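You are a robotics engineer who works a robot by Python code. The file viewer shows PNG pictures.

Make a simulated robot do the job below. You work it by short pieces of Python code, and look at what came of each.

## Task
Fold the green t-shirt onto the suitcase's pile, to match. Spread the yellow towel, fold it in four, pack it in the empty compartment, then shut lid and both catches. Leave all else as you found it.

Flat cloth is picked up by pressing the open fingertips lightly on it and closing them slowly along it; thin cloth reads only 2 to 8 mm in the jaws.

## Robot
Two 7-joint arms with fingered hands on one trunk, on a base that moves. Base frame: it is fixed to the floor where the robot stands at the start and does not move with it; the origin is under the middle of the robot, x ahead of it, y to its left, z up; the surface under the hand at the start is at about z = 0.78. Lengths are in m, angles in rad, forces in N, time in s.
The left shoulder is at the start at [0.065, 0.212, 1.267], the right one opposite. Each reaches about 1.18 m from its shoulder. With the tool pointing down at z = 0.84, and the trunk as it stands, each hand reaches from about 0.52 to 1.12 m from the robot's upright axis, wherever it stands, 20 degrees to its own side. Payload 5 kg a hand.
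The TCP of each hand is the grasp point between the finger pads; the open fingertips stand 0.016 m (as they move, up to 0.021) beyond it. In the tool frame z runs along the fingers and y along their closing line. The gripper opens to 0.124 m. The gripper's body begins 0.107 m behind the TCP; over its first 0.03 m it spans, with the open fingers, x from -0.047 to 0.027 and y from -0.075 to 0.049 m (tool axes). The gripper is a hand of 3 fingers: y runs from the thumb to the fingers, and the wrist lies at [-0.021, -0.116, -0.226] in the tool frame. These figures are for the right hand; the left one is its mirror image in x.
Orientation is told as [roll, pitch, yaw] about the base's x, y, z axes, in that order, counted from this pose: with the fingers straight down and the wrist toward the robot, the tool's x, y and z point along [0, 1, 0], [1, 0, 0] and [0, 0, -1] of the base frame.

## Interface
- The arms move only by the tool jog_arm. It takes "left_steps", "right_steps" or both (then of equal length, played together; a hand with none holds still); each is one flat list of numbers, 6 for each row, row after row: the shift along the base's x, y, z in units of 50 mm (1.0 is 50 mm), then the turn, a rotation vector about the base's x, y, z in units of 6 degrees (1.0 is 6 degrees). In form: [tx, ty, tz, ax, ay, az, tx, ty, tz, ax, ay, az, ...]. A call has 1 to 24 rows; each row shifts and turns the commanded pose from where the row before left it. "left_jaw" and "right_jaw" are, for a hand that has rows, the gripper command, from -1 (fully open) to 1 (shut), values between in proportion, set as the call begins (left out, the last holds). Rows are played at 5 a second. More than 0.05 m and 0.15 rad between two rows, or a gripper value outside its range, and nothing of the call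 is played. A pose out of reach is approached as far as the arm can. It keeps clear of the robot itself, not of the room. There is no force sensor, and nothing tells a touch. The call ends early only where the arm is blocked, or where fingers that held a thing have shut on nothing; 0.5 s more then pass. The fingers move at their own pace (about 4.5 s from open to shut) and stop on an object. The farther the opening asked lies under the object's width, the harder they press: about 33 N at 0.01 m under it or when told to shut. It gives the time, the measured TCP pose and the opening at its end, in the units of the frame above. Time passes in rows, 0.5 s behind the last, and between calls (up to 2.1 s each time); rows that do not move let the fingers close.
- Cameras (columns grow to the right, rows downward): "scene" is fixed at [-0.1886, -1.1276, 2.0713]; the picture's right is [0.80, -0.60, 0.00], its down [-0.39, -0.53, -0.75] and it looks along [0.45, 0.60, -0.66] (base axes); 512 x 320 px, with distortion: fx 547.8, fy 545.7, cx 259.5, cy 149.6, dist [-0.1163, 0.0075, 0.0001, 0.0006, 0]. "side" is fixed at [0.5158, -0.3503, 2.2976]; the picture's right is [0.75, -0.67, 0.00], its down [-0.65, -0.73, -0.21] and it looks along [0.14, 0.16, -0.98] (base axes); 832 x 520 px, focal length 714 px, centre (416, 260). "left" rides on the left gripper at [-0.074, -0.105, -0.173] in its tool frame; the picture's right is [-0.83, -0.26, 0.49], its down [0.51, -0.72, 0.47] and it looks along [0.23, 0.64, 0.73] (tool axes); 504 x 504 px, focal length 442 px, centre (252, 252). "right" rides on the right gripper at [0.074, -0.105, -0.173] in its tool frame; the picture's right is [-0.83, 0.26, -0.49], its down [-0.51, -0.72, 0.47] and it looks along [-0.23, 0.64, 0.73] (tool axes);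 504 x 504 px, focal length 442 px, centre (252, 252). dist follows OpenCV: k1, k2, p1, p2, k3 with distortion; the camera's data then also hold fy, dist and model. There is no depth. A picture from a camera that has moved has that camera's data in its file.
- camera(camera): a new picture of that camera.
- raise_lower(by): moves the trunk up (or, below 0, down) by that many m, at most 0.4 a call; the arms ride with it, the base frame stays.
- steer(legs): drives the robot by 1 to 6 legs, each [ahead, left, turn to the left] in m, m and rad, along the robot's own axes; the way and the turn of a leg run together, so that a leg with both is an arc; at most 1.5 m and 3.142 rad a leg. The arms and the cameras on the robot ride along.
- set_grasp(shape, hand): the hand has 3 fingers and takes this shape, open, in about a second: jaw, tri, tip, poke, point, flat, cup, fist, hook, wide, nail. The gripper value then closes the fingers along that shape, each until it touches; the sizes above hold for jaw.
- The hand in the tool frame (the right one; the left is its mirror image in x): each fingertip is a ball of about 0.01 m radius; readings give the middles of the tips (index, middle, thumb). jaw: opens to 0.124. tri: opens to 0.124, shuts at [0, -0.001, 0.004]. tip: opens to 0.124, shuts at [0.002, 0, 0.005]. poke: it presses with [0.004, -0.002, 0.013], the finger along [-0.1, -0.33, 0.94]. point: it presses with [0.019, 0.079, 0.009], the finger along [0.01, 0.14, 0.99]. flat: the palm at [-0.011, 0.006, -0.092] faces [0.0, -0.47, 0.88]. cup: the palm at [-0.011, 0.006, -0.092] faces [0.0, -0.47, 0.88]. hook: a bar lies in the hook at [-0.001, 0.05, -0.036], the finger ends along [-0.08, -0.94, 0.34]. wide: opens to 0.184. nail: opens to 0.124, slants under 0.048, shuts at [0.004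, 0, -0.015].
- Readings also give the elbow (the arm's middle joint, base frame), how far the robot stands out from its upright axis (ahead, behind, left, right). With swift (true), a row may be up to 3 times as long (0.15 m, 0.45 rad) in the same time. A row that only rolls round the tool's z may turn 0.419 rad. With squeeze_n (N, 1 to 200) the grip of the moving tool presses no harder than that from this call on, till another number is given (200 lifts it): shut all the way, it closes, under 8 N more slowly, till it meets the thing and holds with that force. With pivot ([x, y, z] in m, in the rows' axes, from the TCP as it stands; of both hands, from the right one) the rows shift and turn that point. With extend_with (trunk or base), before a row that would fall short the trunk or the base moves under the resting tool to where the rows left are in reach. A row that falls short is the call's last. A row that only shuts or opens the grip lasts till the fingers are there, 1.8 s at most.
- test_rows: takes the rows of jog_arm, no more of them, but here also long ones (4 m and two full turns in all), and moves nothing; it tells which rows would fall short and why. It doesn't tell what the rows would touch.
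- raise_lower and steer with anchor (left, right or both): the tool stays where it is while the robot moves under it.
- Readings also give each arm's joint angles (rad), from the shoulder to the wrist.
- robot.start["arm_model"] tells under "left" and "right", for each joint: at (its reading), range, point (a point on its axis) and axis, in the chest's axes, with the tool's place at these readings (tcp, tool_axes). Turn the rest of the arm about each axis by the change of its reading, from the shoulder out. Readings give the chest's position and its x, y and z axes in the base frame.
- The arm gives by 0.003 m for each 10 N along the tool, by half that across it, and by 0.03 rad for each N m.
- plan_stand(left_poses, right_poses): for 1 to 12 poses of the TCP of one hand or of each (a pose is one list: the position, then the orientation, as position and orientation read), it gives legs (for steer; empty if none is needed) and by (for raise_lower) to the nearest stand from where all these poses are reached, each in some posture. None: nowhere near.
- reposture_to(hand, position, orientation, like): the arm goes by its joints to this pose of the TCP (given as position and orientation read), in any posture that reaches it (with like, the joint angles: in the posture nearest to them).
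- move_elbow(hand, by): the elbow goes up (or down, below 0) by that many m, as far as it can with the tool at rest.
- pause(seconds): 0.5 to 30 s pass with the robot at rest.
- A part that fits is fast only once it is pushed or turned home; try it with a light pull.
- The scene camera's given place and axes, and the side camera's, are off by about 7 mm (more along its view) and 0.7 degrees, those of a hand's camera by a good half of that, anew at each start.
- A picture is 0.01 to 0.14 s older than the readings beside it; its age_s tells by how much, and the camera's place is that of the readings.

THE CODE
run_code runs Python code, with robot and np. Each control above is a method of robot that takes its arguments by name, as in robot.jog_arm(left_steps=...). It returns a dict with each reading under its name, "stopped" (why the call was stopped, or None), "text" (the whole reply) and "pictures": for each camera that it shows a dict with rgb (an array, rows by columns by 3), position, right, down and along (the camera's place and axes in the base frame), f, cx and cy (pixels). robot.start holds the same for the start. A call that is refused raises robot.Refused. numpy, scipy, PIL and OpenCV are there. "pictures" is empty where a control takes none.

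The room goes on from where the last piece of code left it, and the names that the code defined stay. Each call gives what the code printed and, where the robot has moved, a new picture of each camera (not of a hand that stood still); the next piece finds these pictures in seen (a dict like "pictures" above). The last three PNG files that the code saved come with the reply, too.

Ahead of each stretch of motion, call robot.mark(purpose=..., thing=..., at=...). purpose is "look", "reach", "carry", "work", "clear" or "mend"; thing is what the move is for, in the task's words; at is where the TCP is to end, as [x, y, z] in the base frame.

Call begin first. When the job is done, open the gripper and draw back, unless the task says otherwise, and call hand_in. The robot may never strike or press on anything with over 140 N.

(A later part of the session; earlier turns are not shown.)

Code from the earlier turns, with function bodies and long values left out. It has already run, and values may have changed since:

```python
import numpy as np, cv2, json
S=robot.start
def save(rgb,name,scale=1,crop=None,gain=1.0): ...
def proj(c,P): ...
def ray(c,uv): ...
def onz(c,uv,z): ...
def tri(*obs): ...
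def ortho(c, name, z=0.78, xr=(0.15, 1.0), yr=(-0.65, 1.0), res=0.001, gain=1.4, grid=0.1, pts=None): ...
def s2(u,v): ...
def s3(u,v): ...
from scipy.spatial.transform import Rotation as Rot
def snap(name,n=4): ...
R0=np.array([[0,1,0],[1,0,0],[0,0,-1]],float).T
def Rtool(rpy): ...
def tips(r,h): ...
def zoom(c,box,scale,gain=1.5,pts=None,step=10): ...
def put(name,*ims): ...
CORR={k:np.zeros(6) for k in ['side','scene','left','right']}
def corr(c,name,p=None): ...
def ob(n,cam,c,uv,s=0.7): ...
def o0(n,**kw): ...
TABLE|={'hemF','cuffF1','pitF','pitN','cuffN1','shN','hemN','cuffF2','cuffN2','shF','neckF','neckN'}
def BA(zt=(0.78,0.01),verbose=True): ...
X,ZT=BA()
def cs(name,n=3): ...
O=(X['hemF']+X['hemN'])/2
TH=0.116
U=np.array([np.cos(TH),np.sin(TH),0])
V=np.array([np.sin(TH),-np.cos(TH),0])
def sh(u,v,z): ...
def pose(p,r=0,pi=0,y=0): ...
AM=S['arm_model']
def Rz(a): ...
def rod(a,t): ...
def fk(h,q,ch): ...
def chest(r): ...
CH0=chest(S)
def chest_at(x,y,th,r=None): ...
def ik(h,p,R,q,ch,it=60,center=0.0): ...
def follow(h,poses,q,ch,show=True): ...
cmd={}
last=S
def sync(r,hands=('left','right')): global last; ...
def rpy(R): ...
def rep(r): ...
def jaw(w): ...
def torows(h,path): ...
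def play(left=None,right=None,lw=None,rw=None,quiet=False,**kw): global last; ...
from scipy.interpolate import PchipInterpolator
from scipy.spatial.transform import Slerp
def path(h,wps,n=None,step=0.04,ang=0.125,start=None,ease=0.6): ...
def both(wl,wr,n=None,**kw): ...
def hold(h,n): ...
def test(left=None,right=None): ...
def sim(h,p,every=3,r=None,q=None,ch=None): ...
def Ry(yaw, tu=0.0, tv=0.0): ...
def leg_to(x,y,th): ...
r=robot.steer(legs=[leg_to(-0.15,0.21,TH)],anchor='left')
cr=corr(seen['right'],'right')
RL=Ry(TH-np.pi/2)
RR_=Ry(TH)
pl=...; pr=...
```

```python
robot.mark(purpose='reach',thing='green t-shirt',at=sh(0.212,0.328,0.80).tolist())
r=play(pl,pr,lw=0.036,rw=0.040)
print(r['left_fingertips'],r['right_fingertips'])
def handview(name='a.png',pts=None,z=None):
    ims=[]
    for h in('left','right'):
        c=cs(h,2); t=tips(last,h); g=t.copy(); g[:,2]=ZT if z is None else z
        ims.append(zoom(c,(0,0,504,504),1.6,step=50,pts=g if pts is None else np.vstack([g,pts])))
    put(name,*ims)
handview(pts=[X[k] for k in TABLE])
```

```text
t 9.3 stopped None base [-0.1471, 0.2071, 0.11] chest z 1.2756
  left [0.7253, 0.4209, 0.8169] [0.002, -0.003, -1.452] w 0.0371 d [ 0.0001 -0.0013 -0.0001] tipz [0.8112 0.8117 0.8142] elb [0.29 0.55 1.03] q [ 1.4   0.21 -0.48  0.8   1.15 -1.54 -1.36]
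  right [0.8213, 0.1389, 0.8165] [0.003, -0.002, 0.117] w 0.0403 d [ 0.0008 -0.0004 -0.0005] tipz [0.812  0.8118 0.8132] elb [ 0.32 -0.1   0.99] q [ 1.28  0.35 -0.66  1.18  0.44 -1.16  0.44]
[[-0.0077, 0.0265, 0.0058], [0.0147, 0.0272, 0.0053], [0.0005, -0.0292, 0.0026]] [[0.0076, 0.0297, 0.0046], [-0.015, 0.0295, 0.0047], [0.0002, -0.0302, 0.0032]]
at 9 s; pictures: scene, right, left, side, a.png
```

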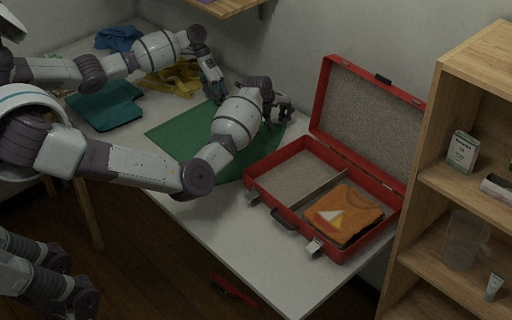

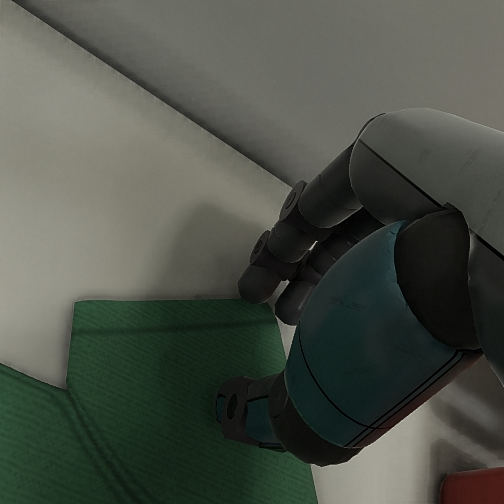

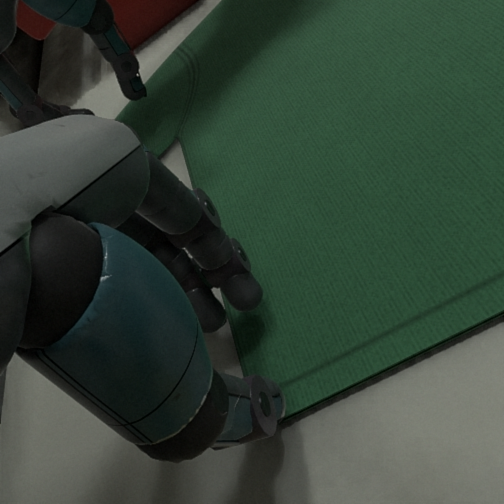

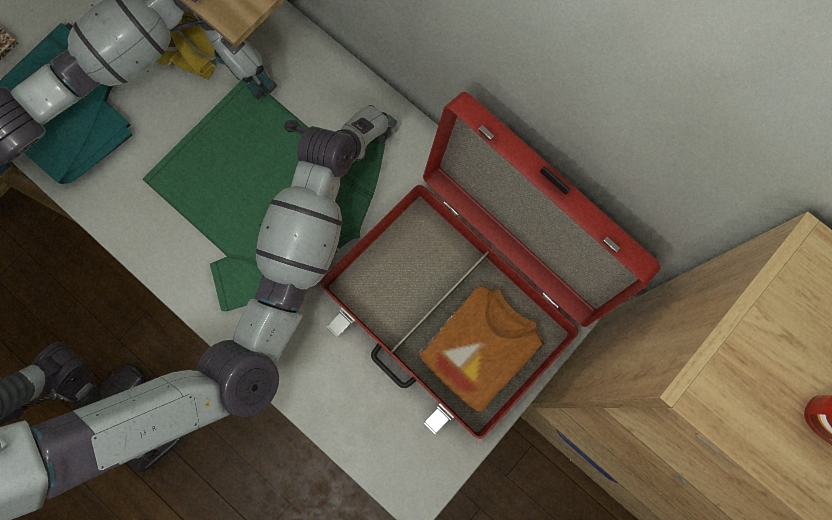

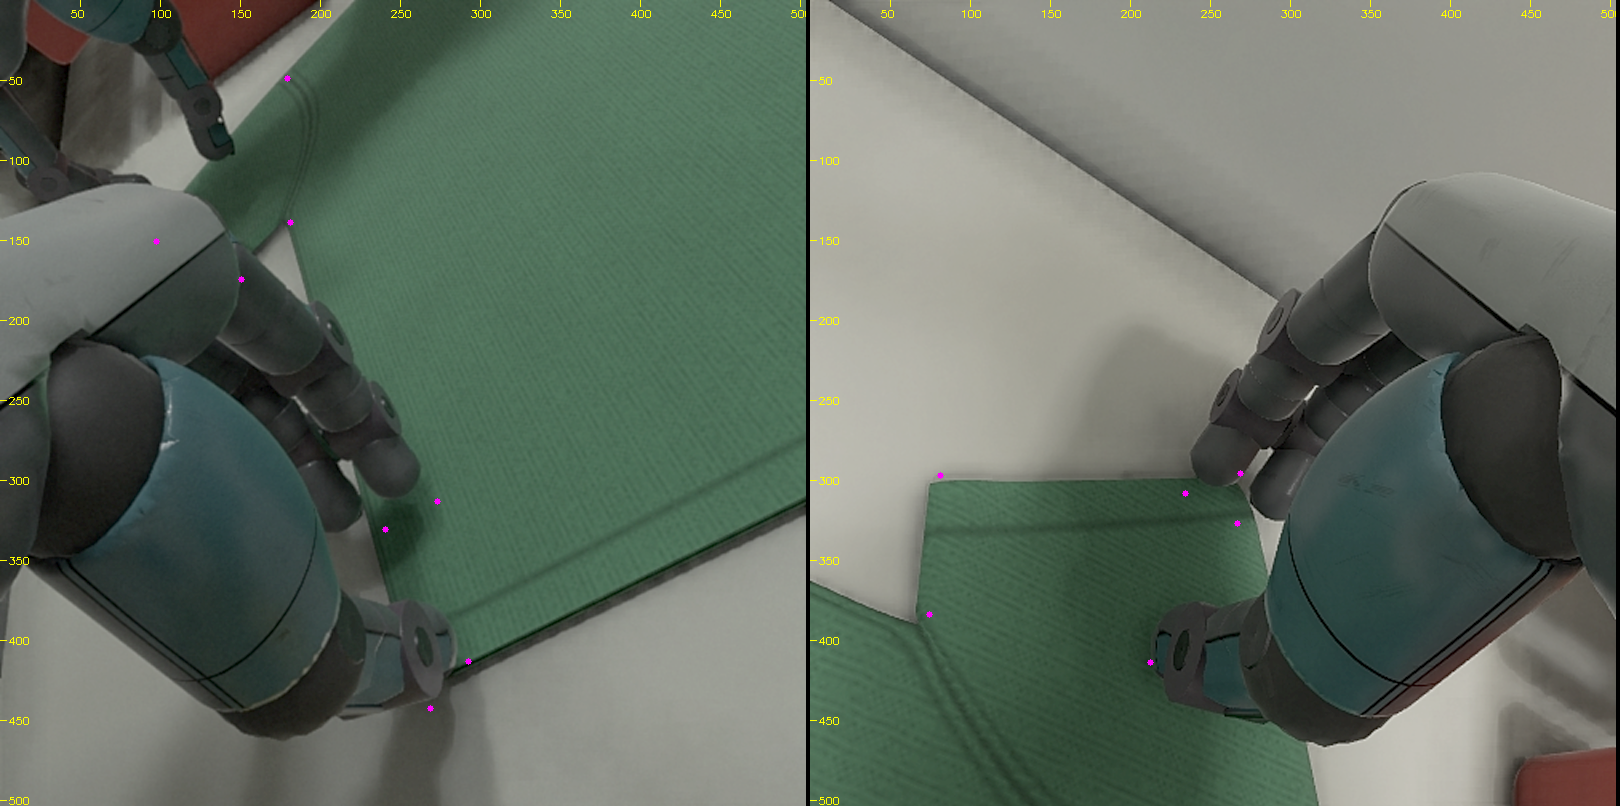

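```python
B1={h:snap(h,3) for h in('left','right')}
cr_raw=dict(cr); 
# undo correction of earlier right view (small) by re-using stored raw pose
Rc=np.stack([cr['right'],cr['down'],cr['along']],1)@Rot.from_rotvec(CORR['right'][3:]).as_matrix().T
cr_raw['right'],cr_raw['down'],cr_raw['along']=Rc.T; cr_raw['position']=cr['position']-Rc@CORR['right'][:3]
put('a.png',zoom(cr,(170,170,310,320),4),zoom(B1['right'],(50,270,300,410),4))
put('b.png',zoom(B1['left'],(150,30,230,160),5),zoom(B1['left'],(200,250,504,460),3.5,step=20))
print(tri((cr,(185,183.5)),(corr(B1['right'],'right'),(74.5,301.5))))
print(tri((cr,(185.5,215)),(corr(B1['right'],'right'),(66.5,389.5))))
print(tri((corr(B1['left'],'left'),(179,141)),(corr(B1['right'],'right'),(66.5,389.5))))
for h in('left','right'):
    t=tips(last,h); print(h,proj(corr(B1[h],h),t))
```

```text
(array([0.7956, 0.2207, 0.7949]), [0.0012783500926403927, 0.0012783500926404545])
(array([0.7636, 0.2003, 0.7906]), [0.001092458948243083, 0.001092458948243014])
(array([0.7678, 0.1998, 0.7861]), [0.002873496386736835, 0.0028734963867368827])
left [[249.2292 293.7948]
 [213.6344 312.8099]
 [262.935  399.1436]]
right [[258.8401 287.8587]
 [293.4762 308.7045]
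 [240.154  400.2123]]
at 9 s; pictures: a.png, b.png
```

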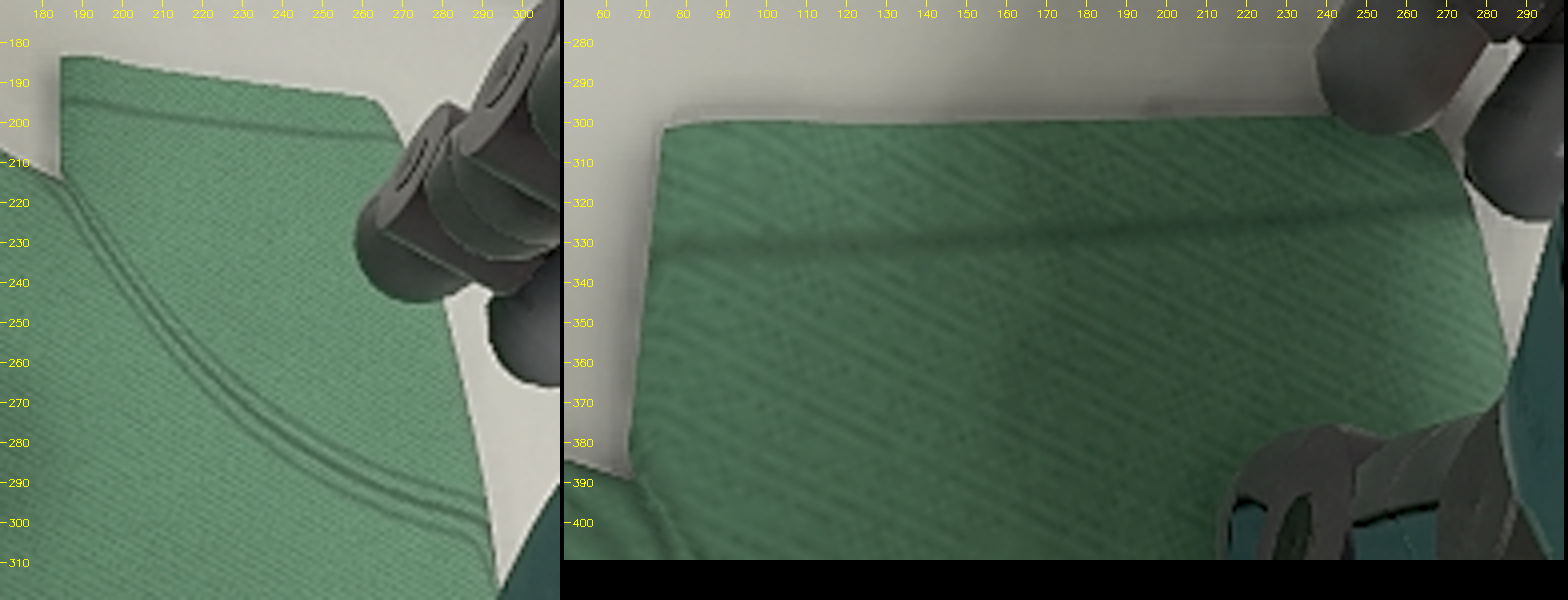

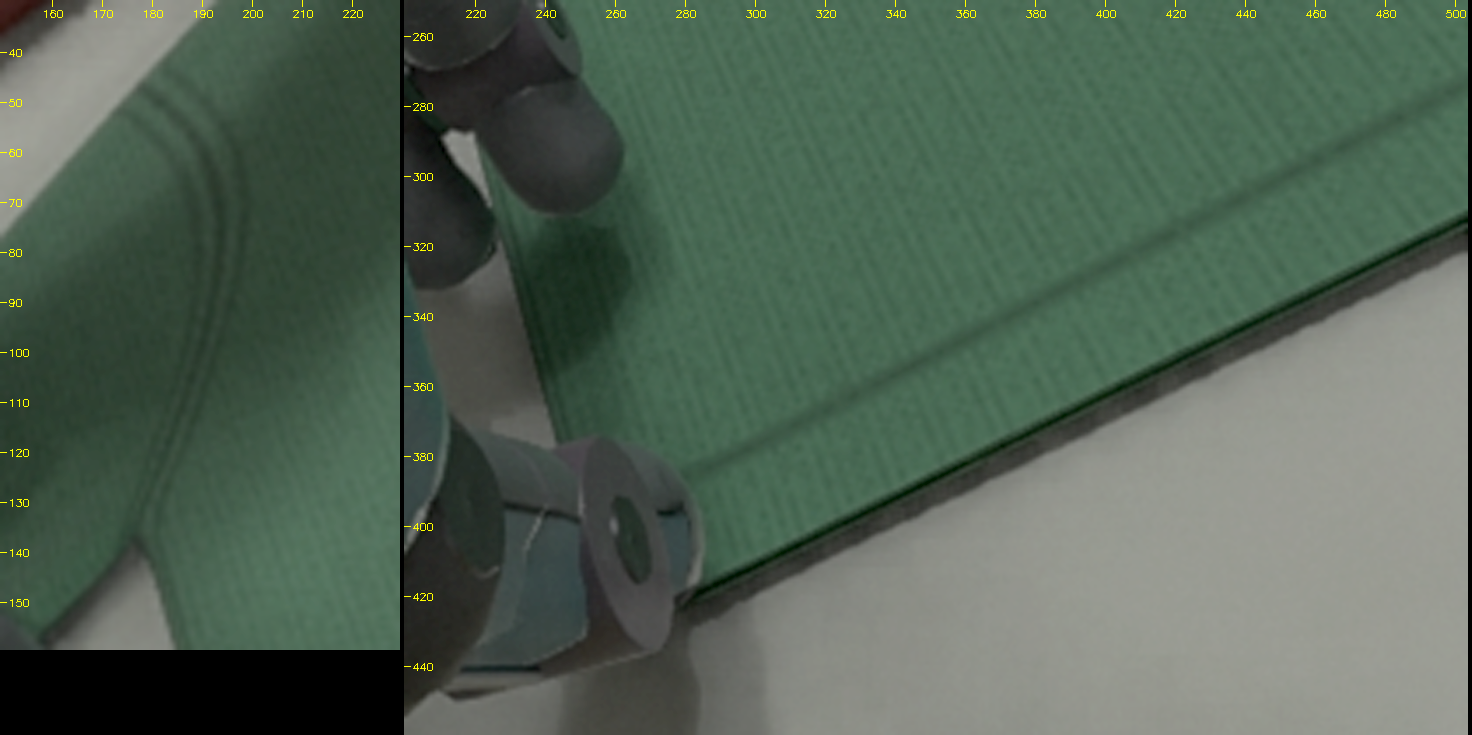

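```python
def uvz(p): p=np.array(p); return np.array([(p-O)@U,(p-O)@V,p[2]])
def dz(h,d,n=1):
    p,R=cmd[h]; return [(p+np.array([0,0,d*(i+1)/n]),R) for i in range(n)]
def brief(r,hands=('left','right')):
    print(' | '.join('%s cmdz %.4f d %s ori %s tips %s'%(h[0],cmd[h][0][2],np.round((np.array(r[h+'_position'])-cmd[h][0])*1000,1),np.round(Rot.from_matrix(Rtool(r[h+'_orientation'])@cmd[h][1].T).as_rotvec()*1000,0),np.round(np.array(r[h+'_fingertips'])[:,2]*1000,1)) for h in hands))
brief(r)
r=play(path('left',[(sh(0.148,0.044,0.808),RL)],2),path('right',[(sh(0.206,0.327,0.808),RR_)],2),quiet=True); brief(r)
for i in range(2):
    r=play(dz('left',-0.0025),dz('right',-0.0025),quiet=True); brief(r)
handview(z=0.789)
```

```text
l cmdz 0.8170 d [ 0.1 -1.3 -0.1] ori [-3. -2.  3.] tips [5.8 5.3 2.6] | r cmdz 0.8170 d [ 0.8 -0.4 -0.5] ori [ 3. -2.  1.] tips [4.6 4.7 3.2]
l cmdz 0.8080 d [-0.  -0.1 -0.2] ori [-2. -3.  6.] tips [5.8 5.3 2.6] | r cmdz 0.8080 d [ 0.5 -0.7  0.2] ori [ 3. -2.  1.] tips [4.6 4.7 3.2]
l cmdz 0.8055 d [ 0.3 -0.1 -0. ] ori [-2. -3.  5.] tips [5.8 5.3 2.6] | r cmdz 0.8055 d [ 0.7 -0.7 -0.6] ori [3. 0. 1.] tips [4.6 4.7 3.2]
l cmdz 0.8030 d [ 0.5 -0.  -0.4] ori [-2. -3.  5.] tips [5.8 5.3 2.6] | r cmdz 0.8030 d [ 1.  -0.8 -0.3] ori [3. 0. 1.] tips [4.6 4.7 3.2]
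at 11 s; pictures: scene, right, left, side, a.png
```

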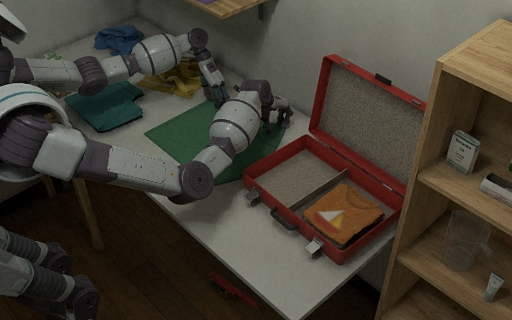

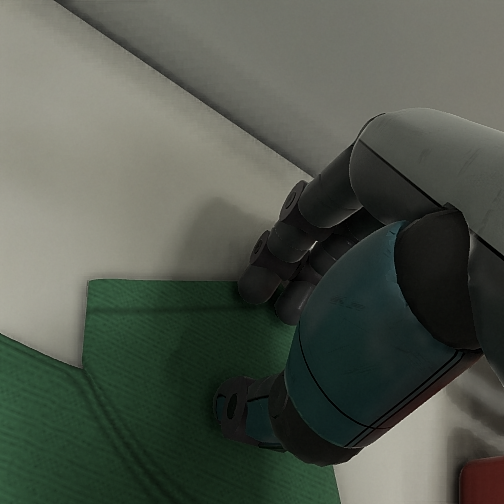

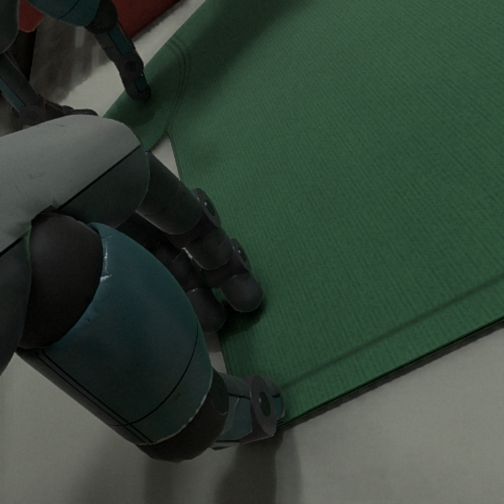

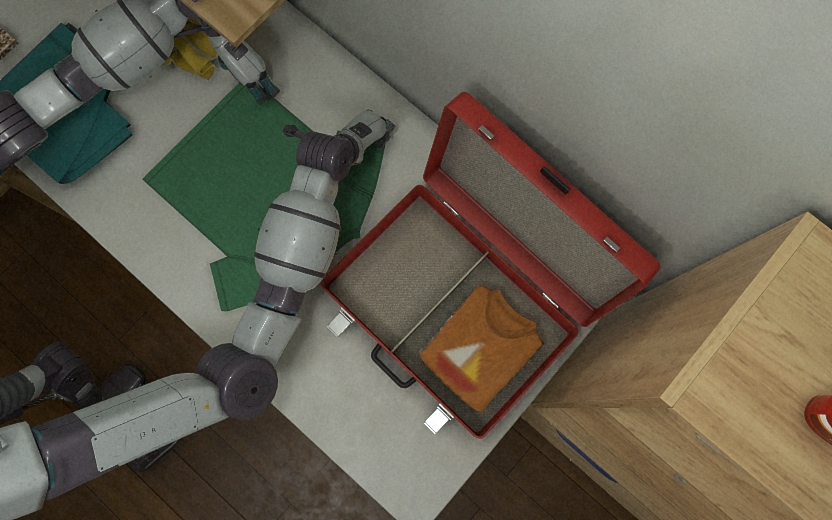

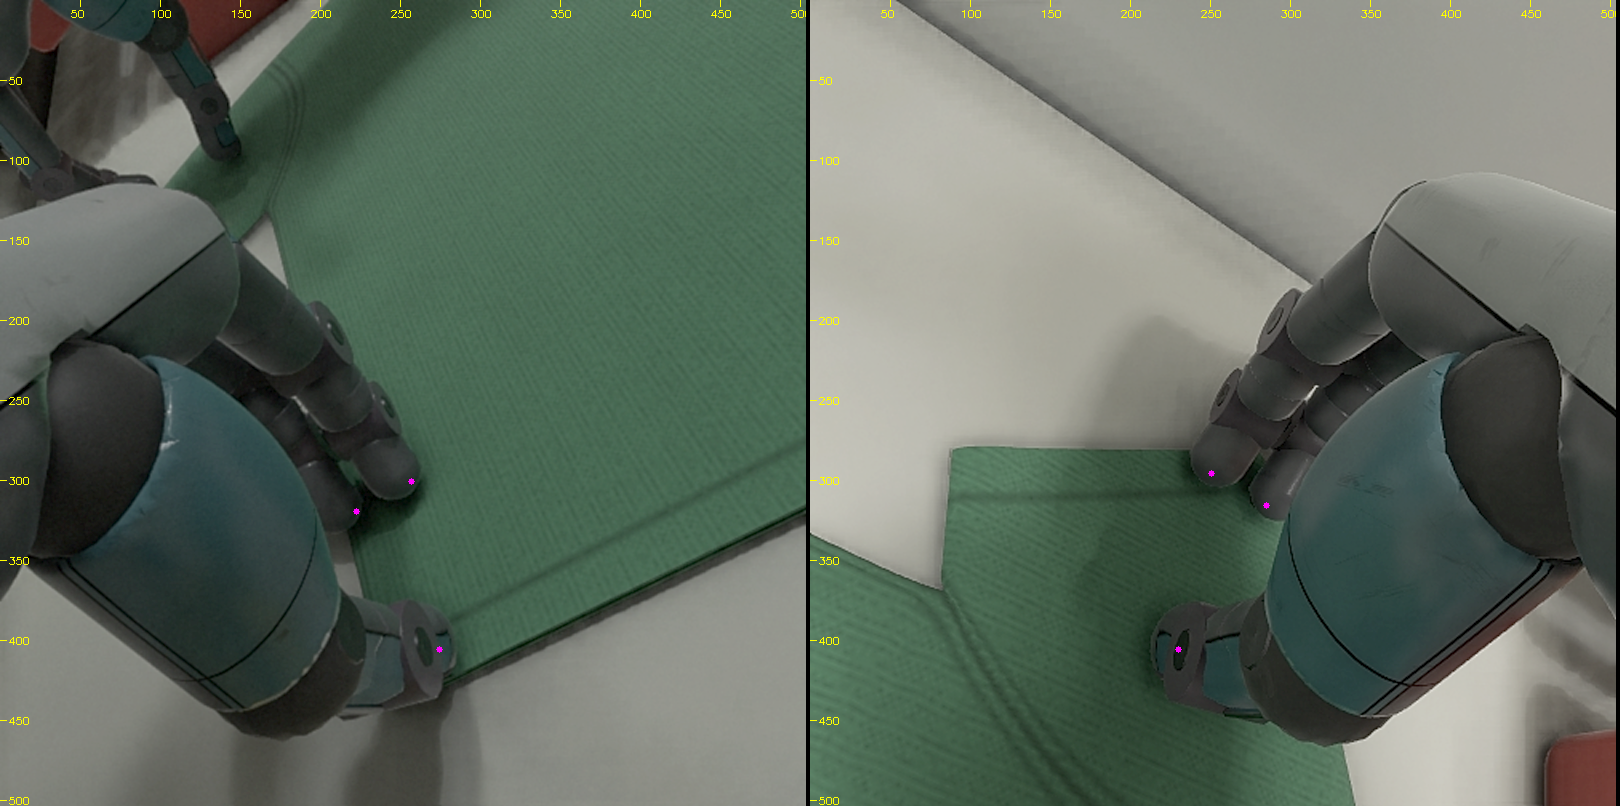

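```python
def touchdown(hands,step=0.002,maxn=5,thr=0.0009):
    base={h:(last[h+'_position'][2]-cmd[h][0][2],np.array(last[h+'_fingertips'])) for h in hands}
    act=list(hands)
    for i in range(maxn):
        r=play(**{h:dz(h,-step) for h in act},quiet=True); brief(r,hands)
        for h in list(act):
            d=r[h+'_position'][2]-cmd[h][0][2]-base[h][0]; df=np.abs(np.array(r[h+'_fingertips'])-base[h][1]).max()
            if d>thr or df>thr: act.remove(h); print(h,'touch at',round(cmd[h][0][2],4),round(d,4),round(df,4))
        if not act: break
    return r
r=touchdown(['left','right'],maxn=4)
print(r['left_fingertips'],r['right_fingertips'])
```

```text
l cmdz 0.8010 d [ 0.2 -0.1  0.9] ori [-4. -3.  6.] tips [5.8 5.3 2.6] | r cmdz 0.8010 d [ 0.6 -0.6  0.2] ori [ 3. -2.  1.] tips [4.6 4.7 3.2]
left touch at 0.801 0.0013 0.0
l cmdz 0.8010 d [-0.1 -0.2  1. ] ori [-4. -3.  6.] tips [5.8 5.3 3.9] | r cmdz 0.7990 d [ 0.2 -0.7  1.4] ori [ 3. -4.  1.] tips [4.6 4.7 3.2]
right touch at 0.799 0.0017 0.0
[[-0.0077, 0.0265, 0.0058], [0.0147, 0.0272, 0.0053], [-0.0001, -0.0286, 0.0039]] [[0.0076, 0.0297, 0.0046], [-0.015, 0.0295, 0.0047], [0.0002, -0.0302, 0.0032]]
at 13 s; pictures: scene, side
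```

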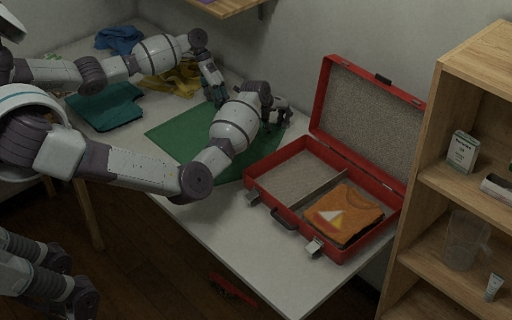

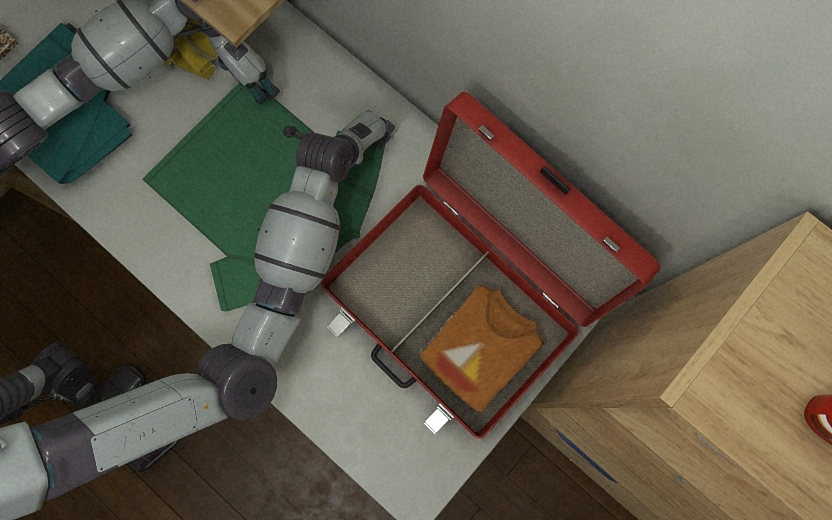

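```python
def lin(h,d,n): p,R=cmd[h]; return [(p+np.array(d)*(i+1)/n,R) for i in range(n)]
def pinch(dl=None,dr=None,n=6,tail=3):
    P={}
    if dl is not None: a=lin('left',dl,n); P['left']=a+[a[-1]]*tail; P['lw']=0
    if dr is not None: a=lin('right',dr,n); P['right']=a+[a[-1]]*tail; P['rw']=0
    return play(**P)
robot.mark(purpose='work',thing='green t-shirt',at=sh(0.187,0.327,0.80).tolist())
r=pinch(0.016*V+[0,0,-0.0005],-0.018*U)
print(r['left_fingertips'],r['right_fingertips'])
```

```text
t 14.8 stopped None base [-0.1471, 0.2071, 0.11] chest z 1.2754
  left [0.726, 0.3975, 0.8024] [0.003, -0.004, -1.45] w 0.0 d [ 0.     -0.0006  0.0019] tipz [0.7967 0.7973 0.7987] elb [0.29 0.54 1.02] q [ 1.4   0.18 -0.49  0.78  1.13 -1.5  -1.35]
  right [0.7965, 0.1375, 0.8001] [0.003, -0.002, 0.117] w 0.0 d [-0.0001 -0.0001  0.0011] tipz [0.7957 0.7967 0.7969] elb [ 0.3  -0.11  0.97] q [ 1.23  0.37 -0.65  1.25  0.42 -1.17  0.47]
[[-0.008, 0.0072, 0.0057], [0.017, 0.0039, 0.0052], [0.0001, -0.0121, 0.0037]] [[0.0087, 0.004, 0.0044], [-0.0163, 0.0021, 0.0034], [-0.0002, -0.0116, 0.0032]]
at 15 s; pictures: scene, right, left, side
```

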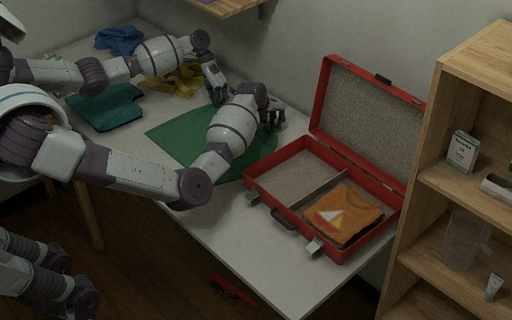

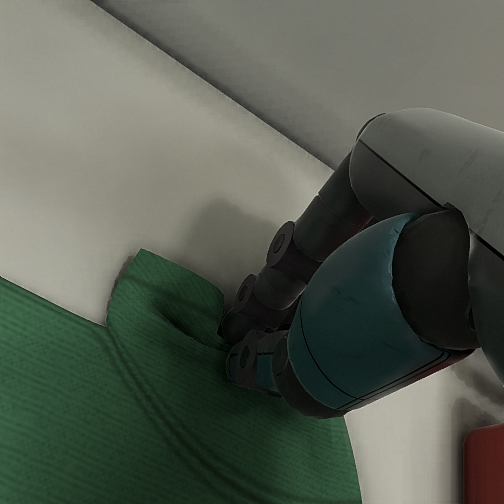

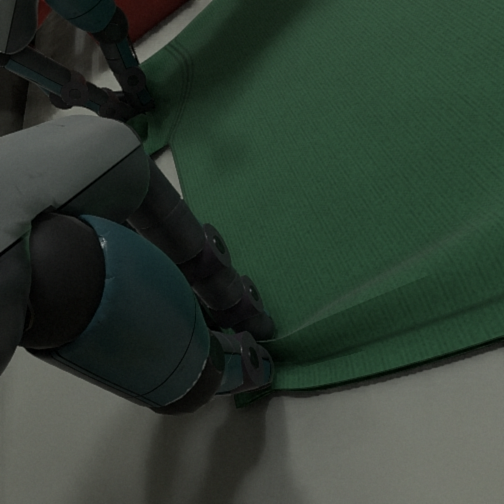

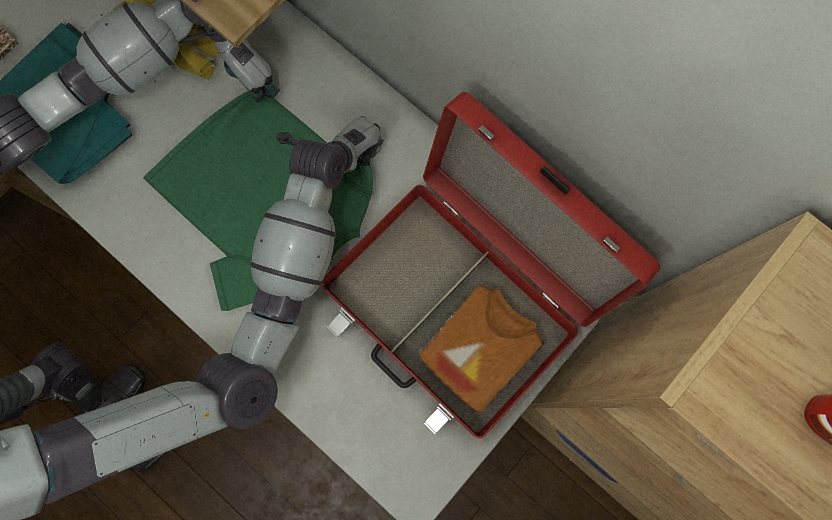

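```python
put('b.png',zoom(seen['left'],(160,250,400,450),3.4,gain=2.2,step=20),zoom(seen['right'],(90,220,330,420),3.4,gain=2.2,step=20))
UF=0.091
def arc(u0,u1,v0,v1,z0,z1,H,Rs,ts):
    out=[]
    for t in ts:
        s=(1-np.cos(np.pi*t))/2
        out.append((sh(u0+(u1-u0)*s,v0+(v1-v0)*min(1,2*s),z0+(z1-z0)*s+H*np.sin(np.pi*t)),Rs(s)))
    return out
aL=lambda ts:arc(0.148,0.040,0.060,0.047,0.801,0.812,0.045,lambda s:Ry(TH-np.pi/2,0.45*s),ts)
aR=lambda ts:arc(0.188,0.004,0.327,0.327,0.800,0.812,0.080,lambda s:Ry(TH,0.45*s),ts)
ts=np.linspace(0,1,19)[1:]
sim('left',aL(ts));sim('right',aR(ts))
robot.mark(purpose='work',thing='green t-shirt',at=sh(0.004,0.327,0.812).tolist())
r=play(aL(ts[:7]),aR(ts[:7]))
```

```text
left maxerr 0.0001 minmarg 0.48 min elbow z 0.90 end q [ 0.95  0.41 -0.43  1.63  1.01 -1.28 -1.25] elb [0.12 0.63 0.9 ]
right maxerr 0.0002 minmarg 0.51 min elbow z 0.89 end q [ 0.7   0.61 -0.58  1.98 -0.09 -1.    0.86] elb [ 0.11 -0.24  0.89]
t 17.2 stopped None base [-0.147, 0.2071, 0.11] chest z 1.2755
  left [0.6902, 0.4024, 0.8459] [0.148, -0.002, -1.454] w 0.0 d [ 0.0005 -0.0001 -0.001 ] tipz [0.838  0.8459 0.8418] elb [0.24 0.58 0.97] q [ 1.25  0.29 -0.47  1.2   1.12 -1.51 -1.23]
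  right [0.7374, 0.1305, 0.8784] [0.001, -0.143, 0.114] w 0.0 d [ 0.0009 -0.0001 -0.0007] tipz [0.8746 0.8761 0.877 ] elb [ 0.26 -0.17  0.95] q [ 1.12  0.49 -0.62  1.63  0.35 -1.27  0.6 ]
at 17 s; pictures: scene, right, left, side, b.png
```

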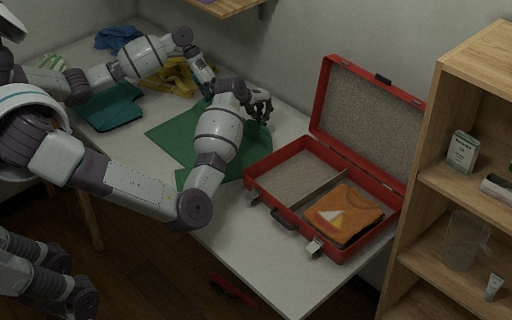

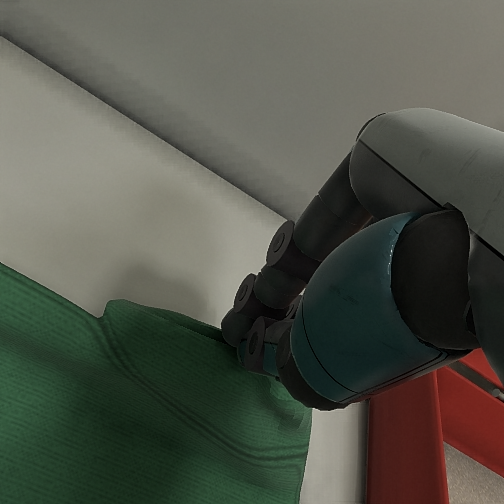

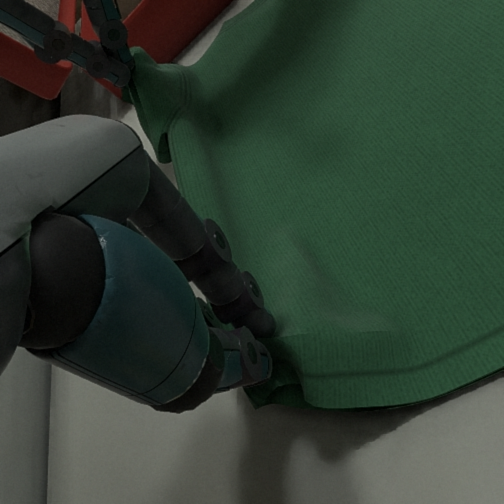

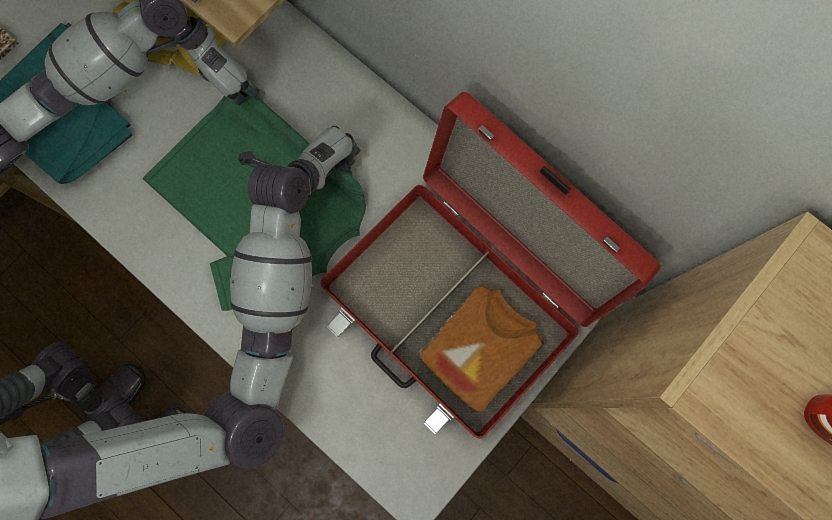

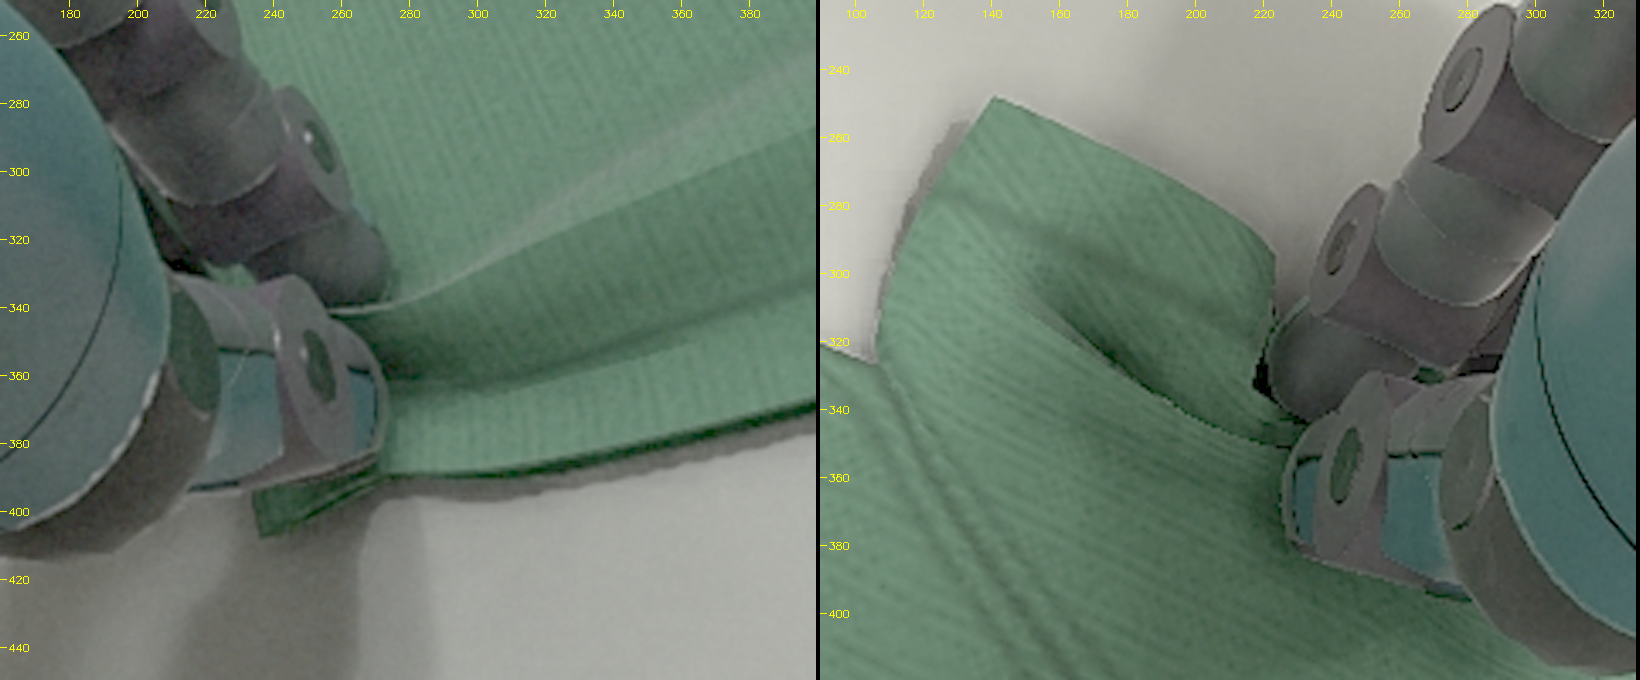

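```python
r=play(aL(ts[7:]),aR(ts[7:]))
def top(name='a.png',z=0.79,xr=(0.25,0.95),yr=(-0.1,0.65),res=0.0008,pts=None,cam='side'):
    c=cs(cam,3); ortho(c,name,z=z,xr=xr,yr=yr,res=res,grid=0.05,pts=pts); return c
def rect(u0,u1,v0,v1,z=0.79,n=12): return [sh(u,v,z) for u in(u0,u1) for v in np.linspace(v0,v1,n)]
handview('b.png',pts=rect(-0.088,0.088,0,0.44))
c=top(pts=rect(-0.088,0.088,0,0.44))
```

```text
t 20.0 stopped None base [-0.1471, 0.2071, 0.11] chest z 1.276
  left [0.6174, 0.3983, 0.8116] [0.447, -0.004, -1.452] w 0.0 d [ 0.0002 -0.0003 -0.0004] tipz [0.8017 0.8186 0.8097] elb [0.12 0.63 0.9 ] q [ 0.95  0.41 -0.44  1.63  1.01 -1.28 -1.25]
  right [0.6148, 0.1159, 0.8123] [0.002, -0.447, 0.118] w 0.0 d [ 0.001  -0.0004  0.0003] tipz [0.8101 0.8101 0.8106] elb [ 0.11 -0.24  0.89] q [ 0.71  0.61 -0.59  1.98 -0.09 -1.    0.87]
at 20 s; pictures: scene, right, left, side, b.png, a.png
```

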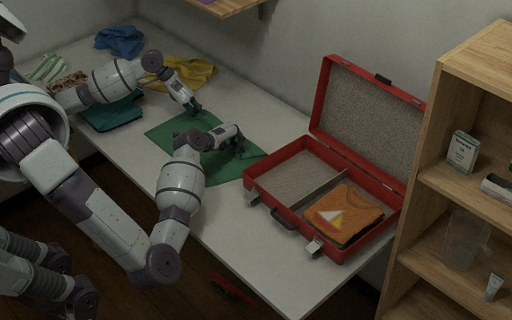

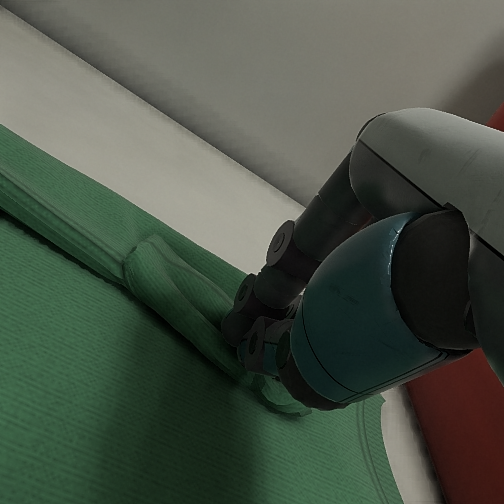

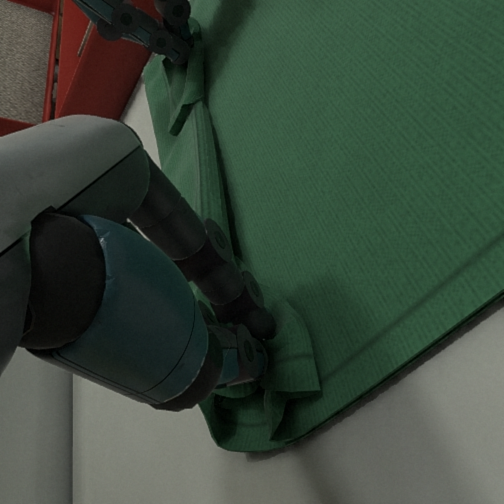

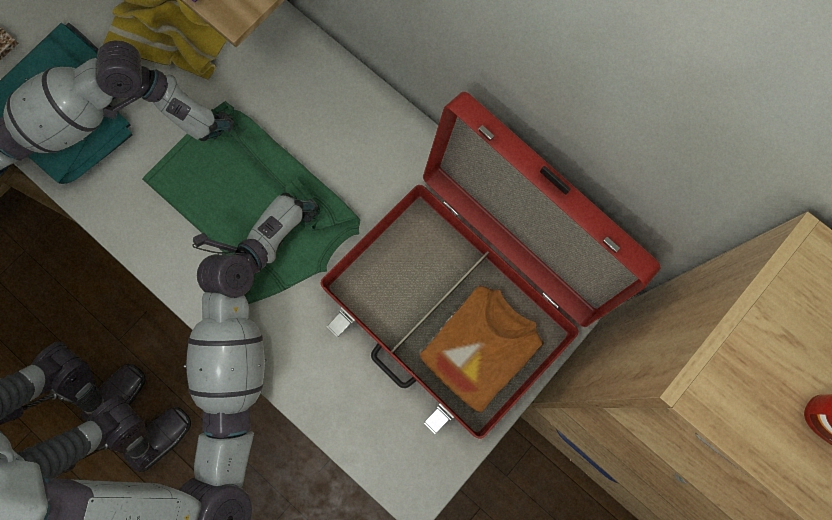

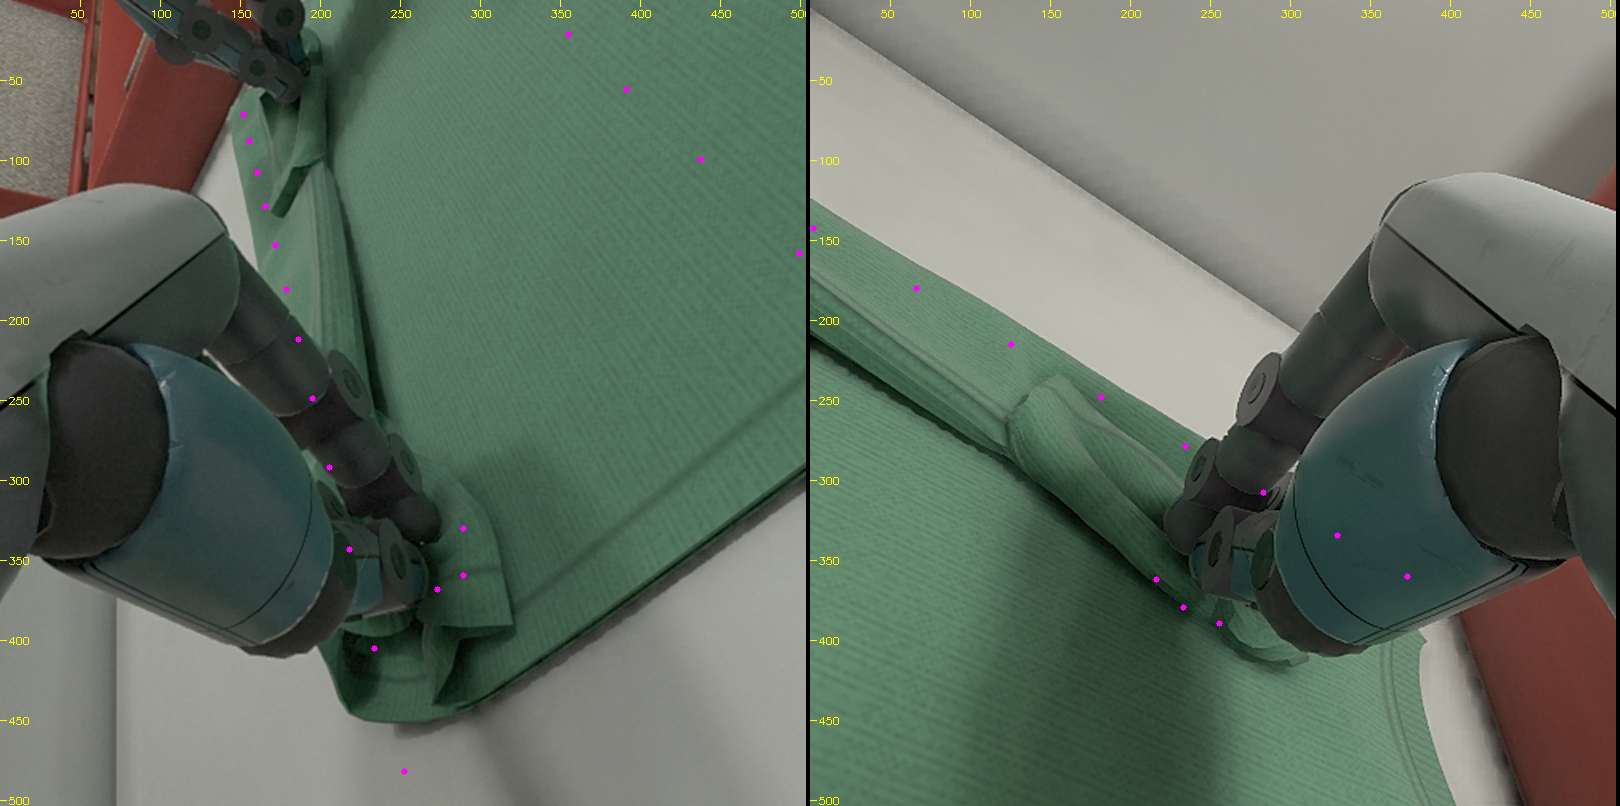

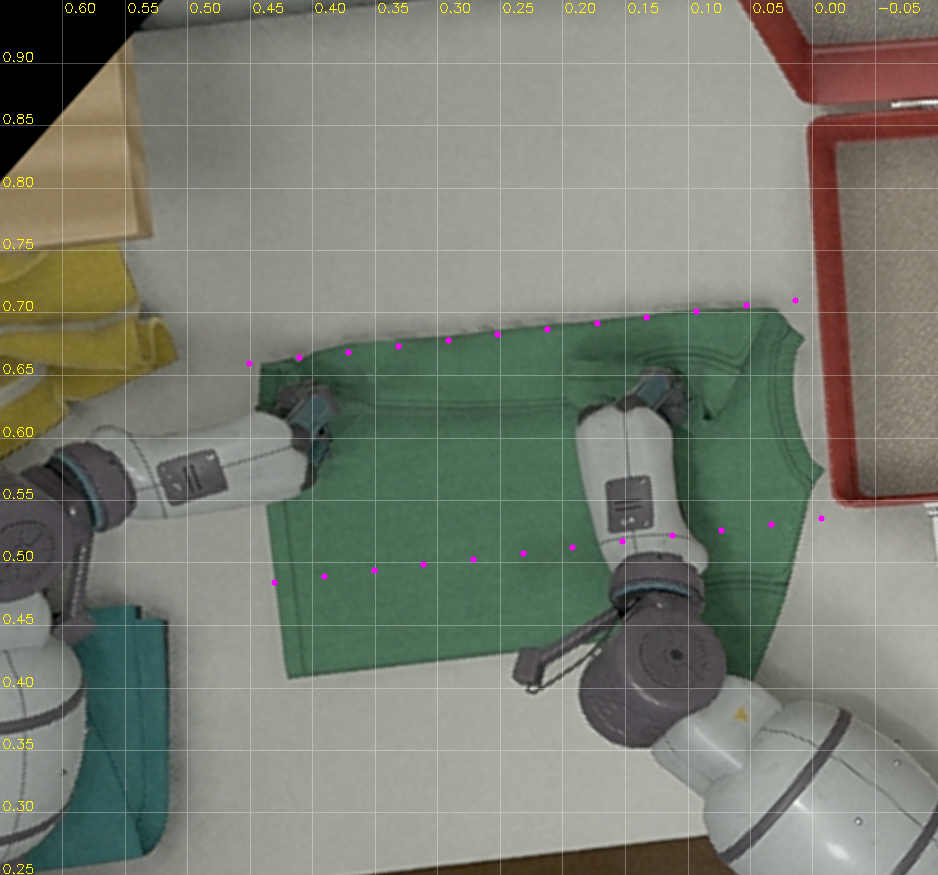

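```python
cl=cs('left',4); cr=cs('right',4); sc=cs('scene',6); sd=cs('side',6)
put('a.png',zoom(cl,(170,240,370,470),4,gain=2.2,step=20),zoom(cl,(120,0,270,230),4,gain=2.2,step=20))
put('b.png',zoom(sd,(180,85,370,260),5,gain=2.0),zoom(sc,(165,90,275,175),6,gain=2))
for uv,z in[((320,392),.80),((272,440),.79),((220,440),.795),((250,450),.787),((290,300),.80),((265,390),.8)]: print(uv,uvz(onz(cl,uv,z)))
```

```text
(320, 392) [0.0169 0.0094 0.8   ]
(272, 440) [0.0652 0.0105 0.79  ]
(220, 440) [0.1003 0.026  0.795 ]
(250, 450) [0.0874 0.015  0.787 ]
(290, 300) [0.0136 0.0544 0.8   ]
(265, 390) [0.0486 0.0273 0.8   ]
at 20 s; pictures: a.png, b.png
```

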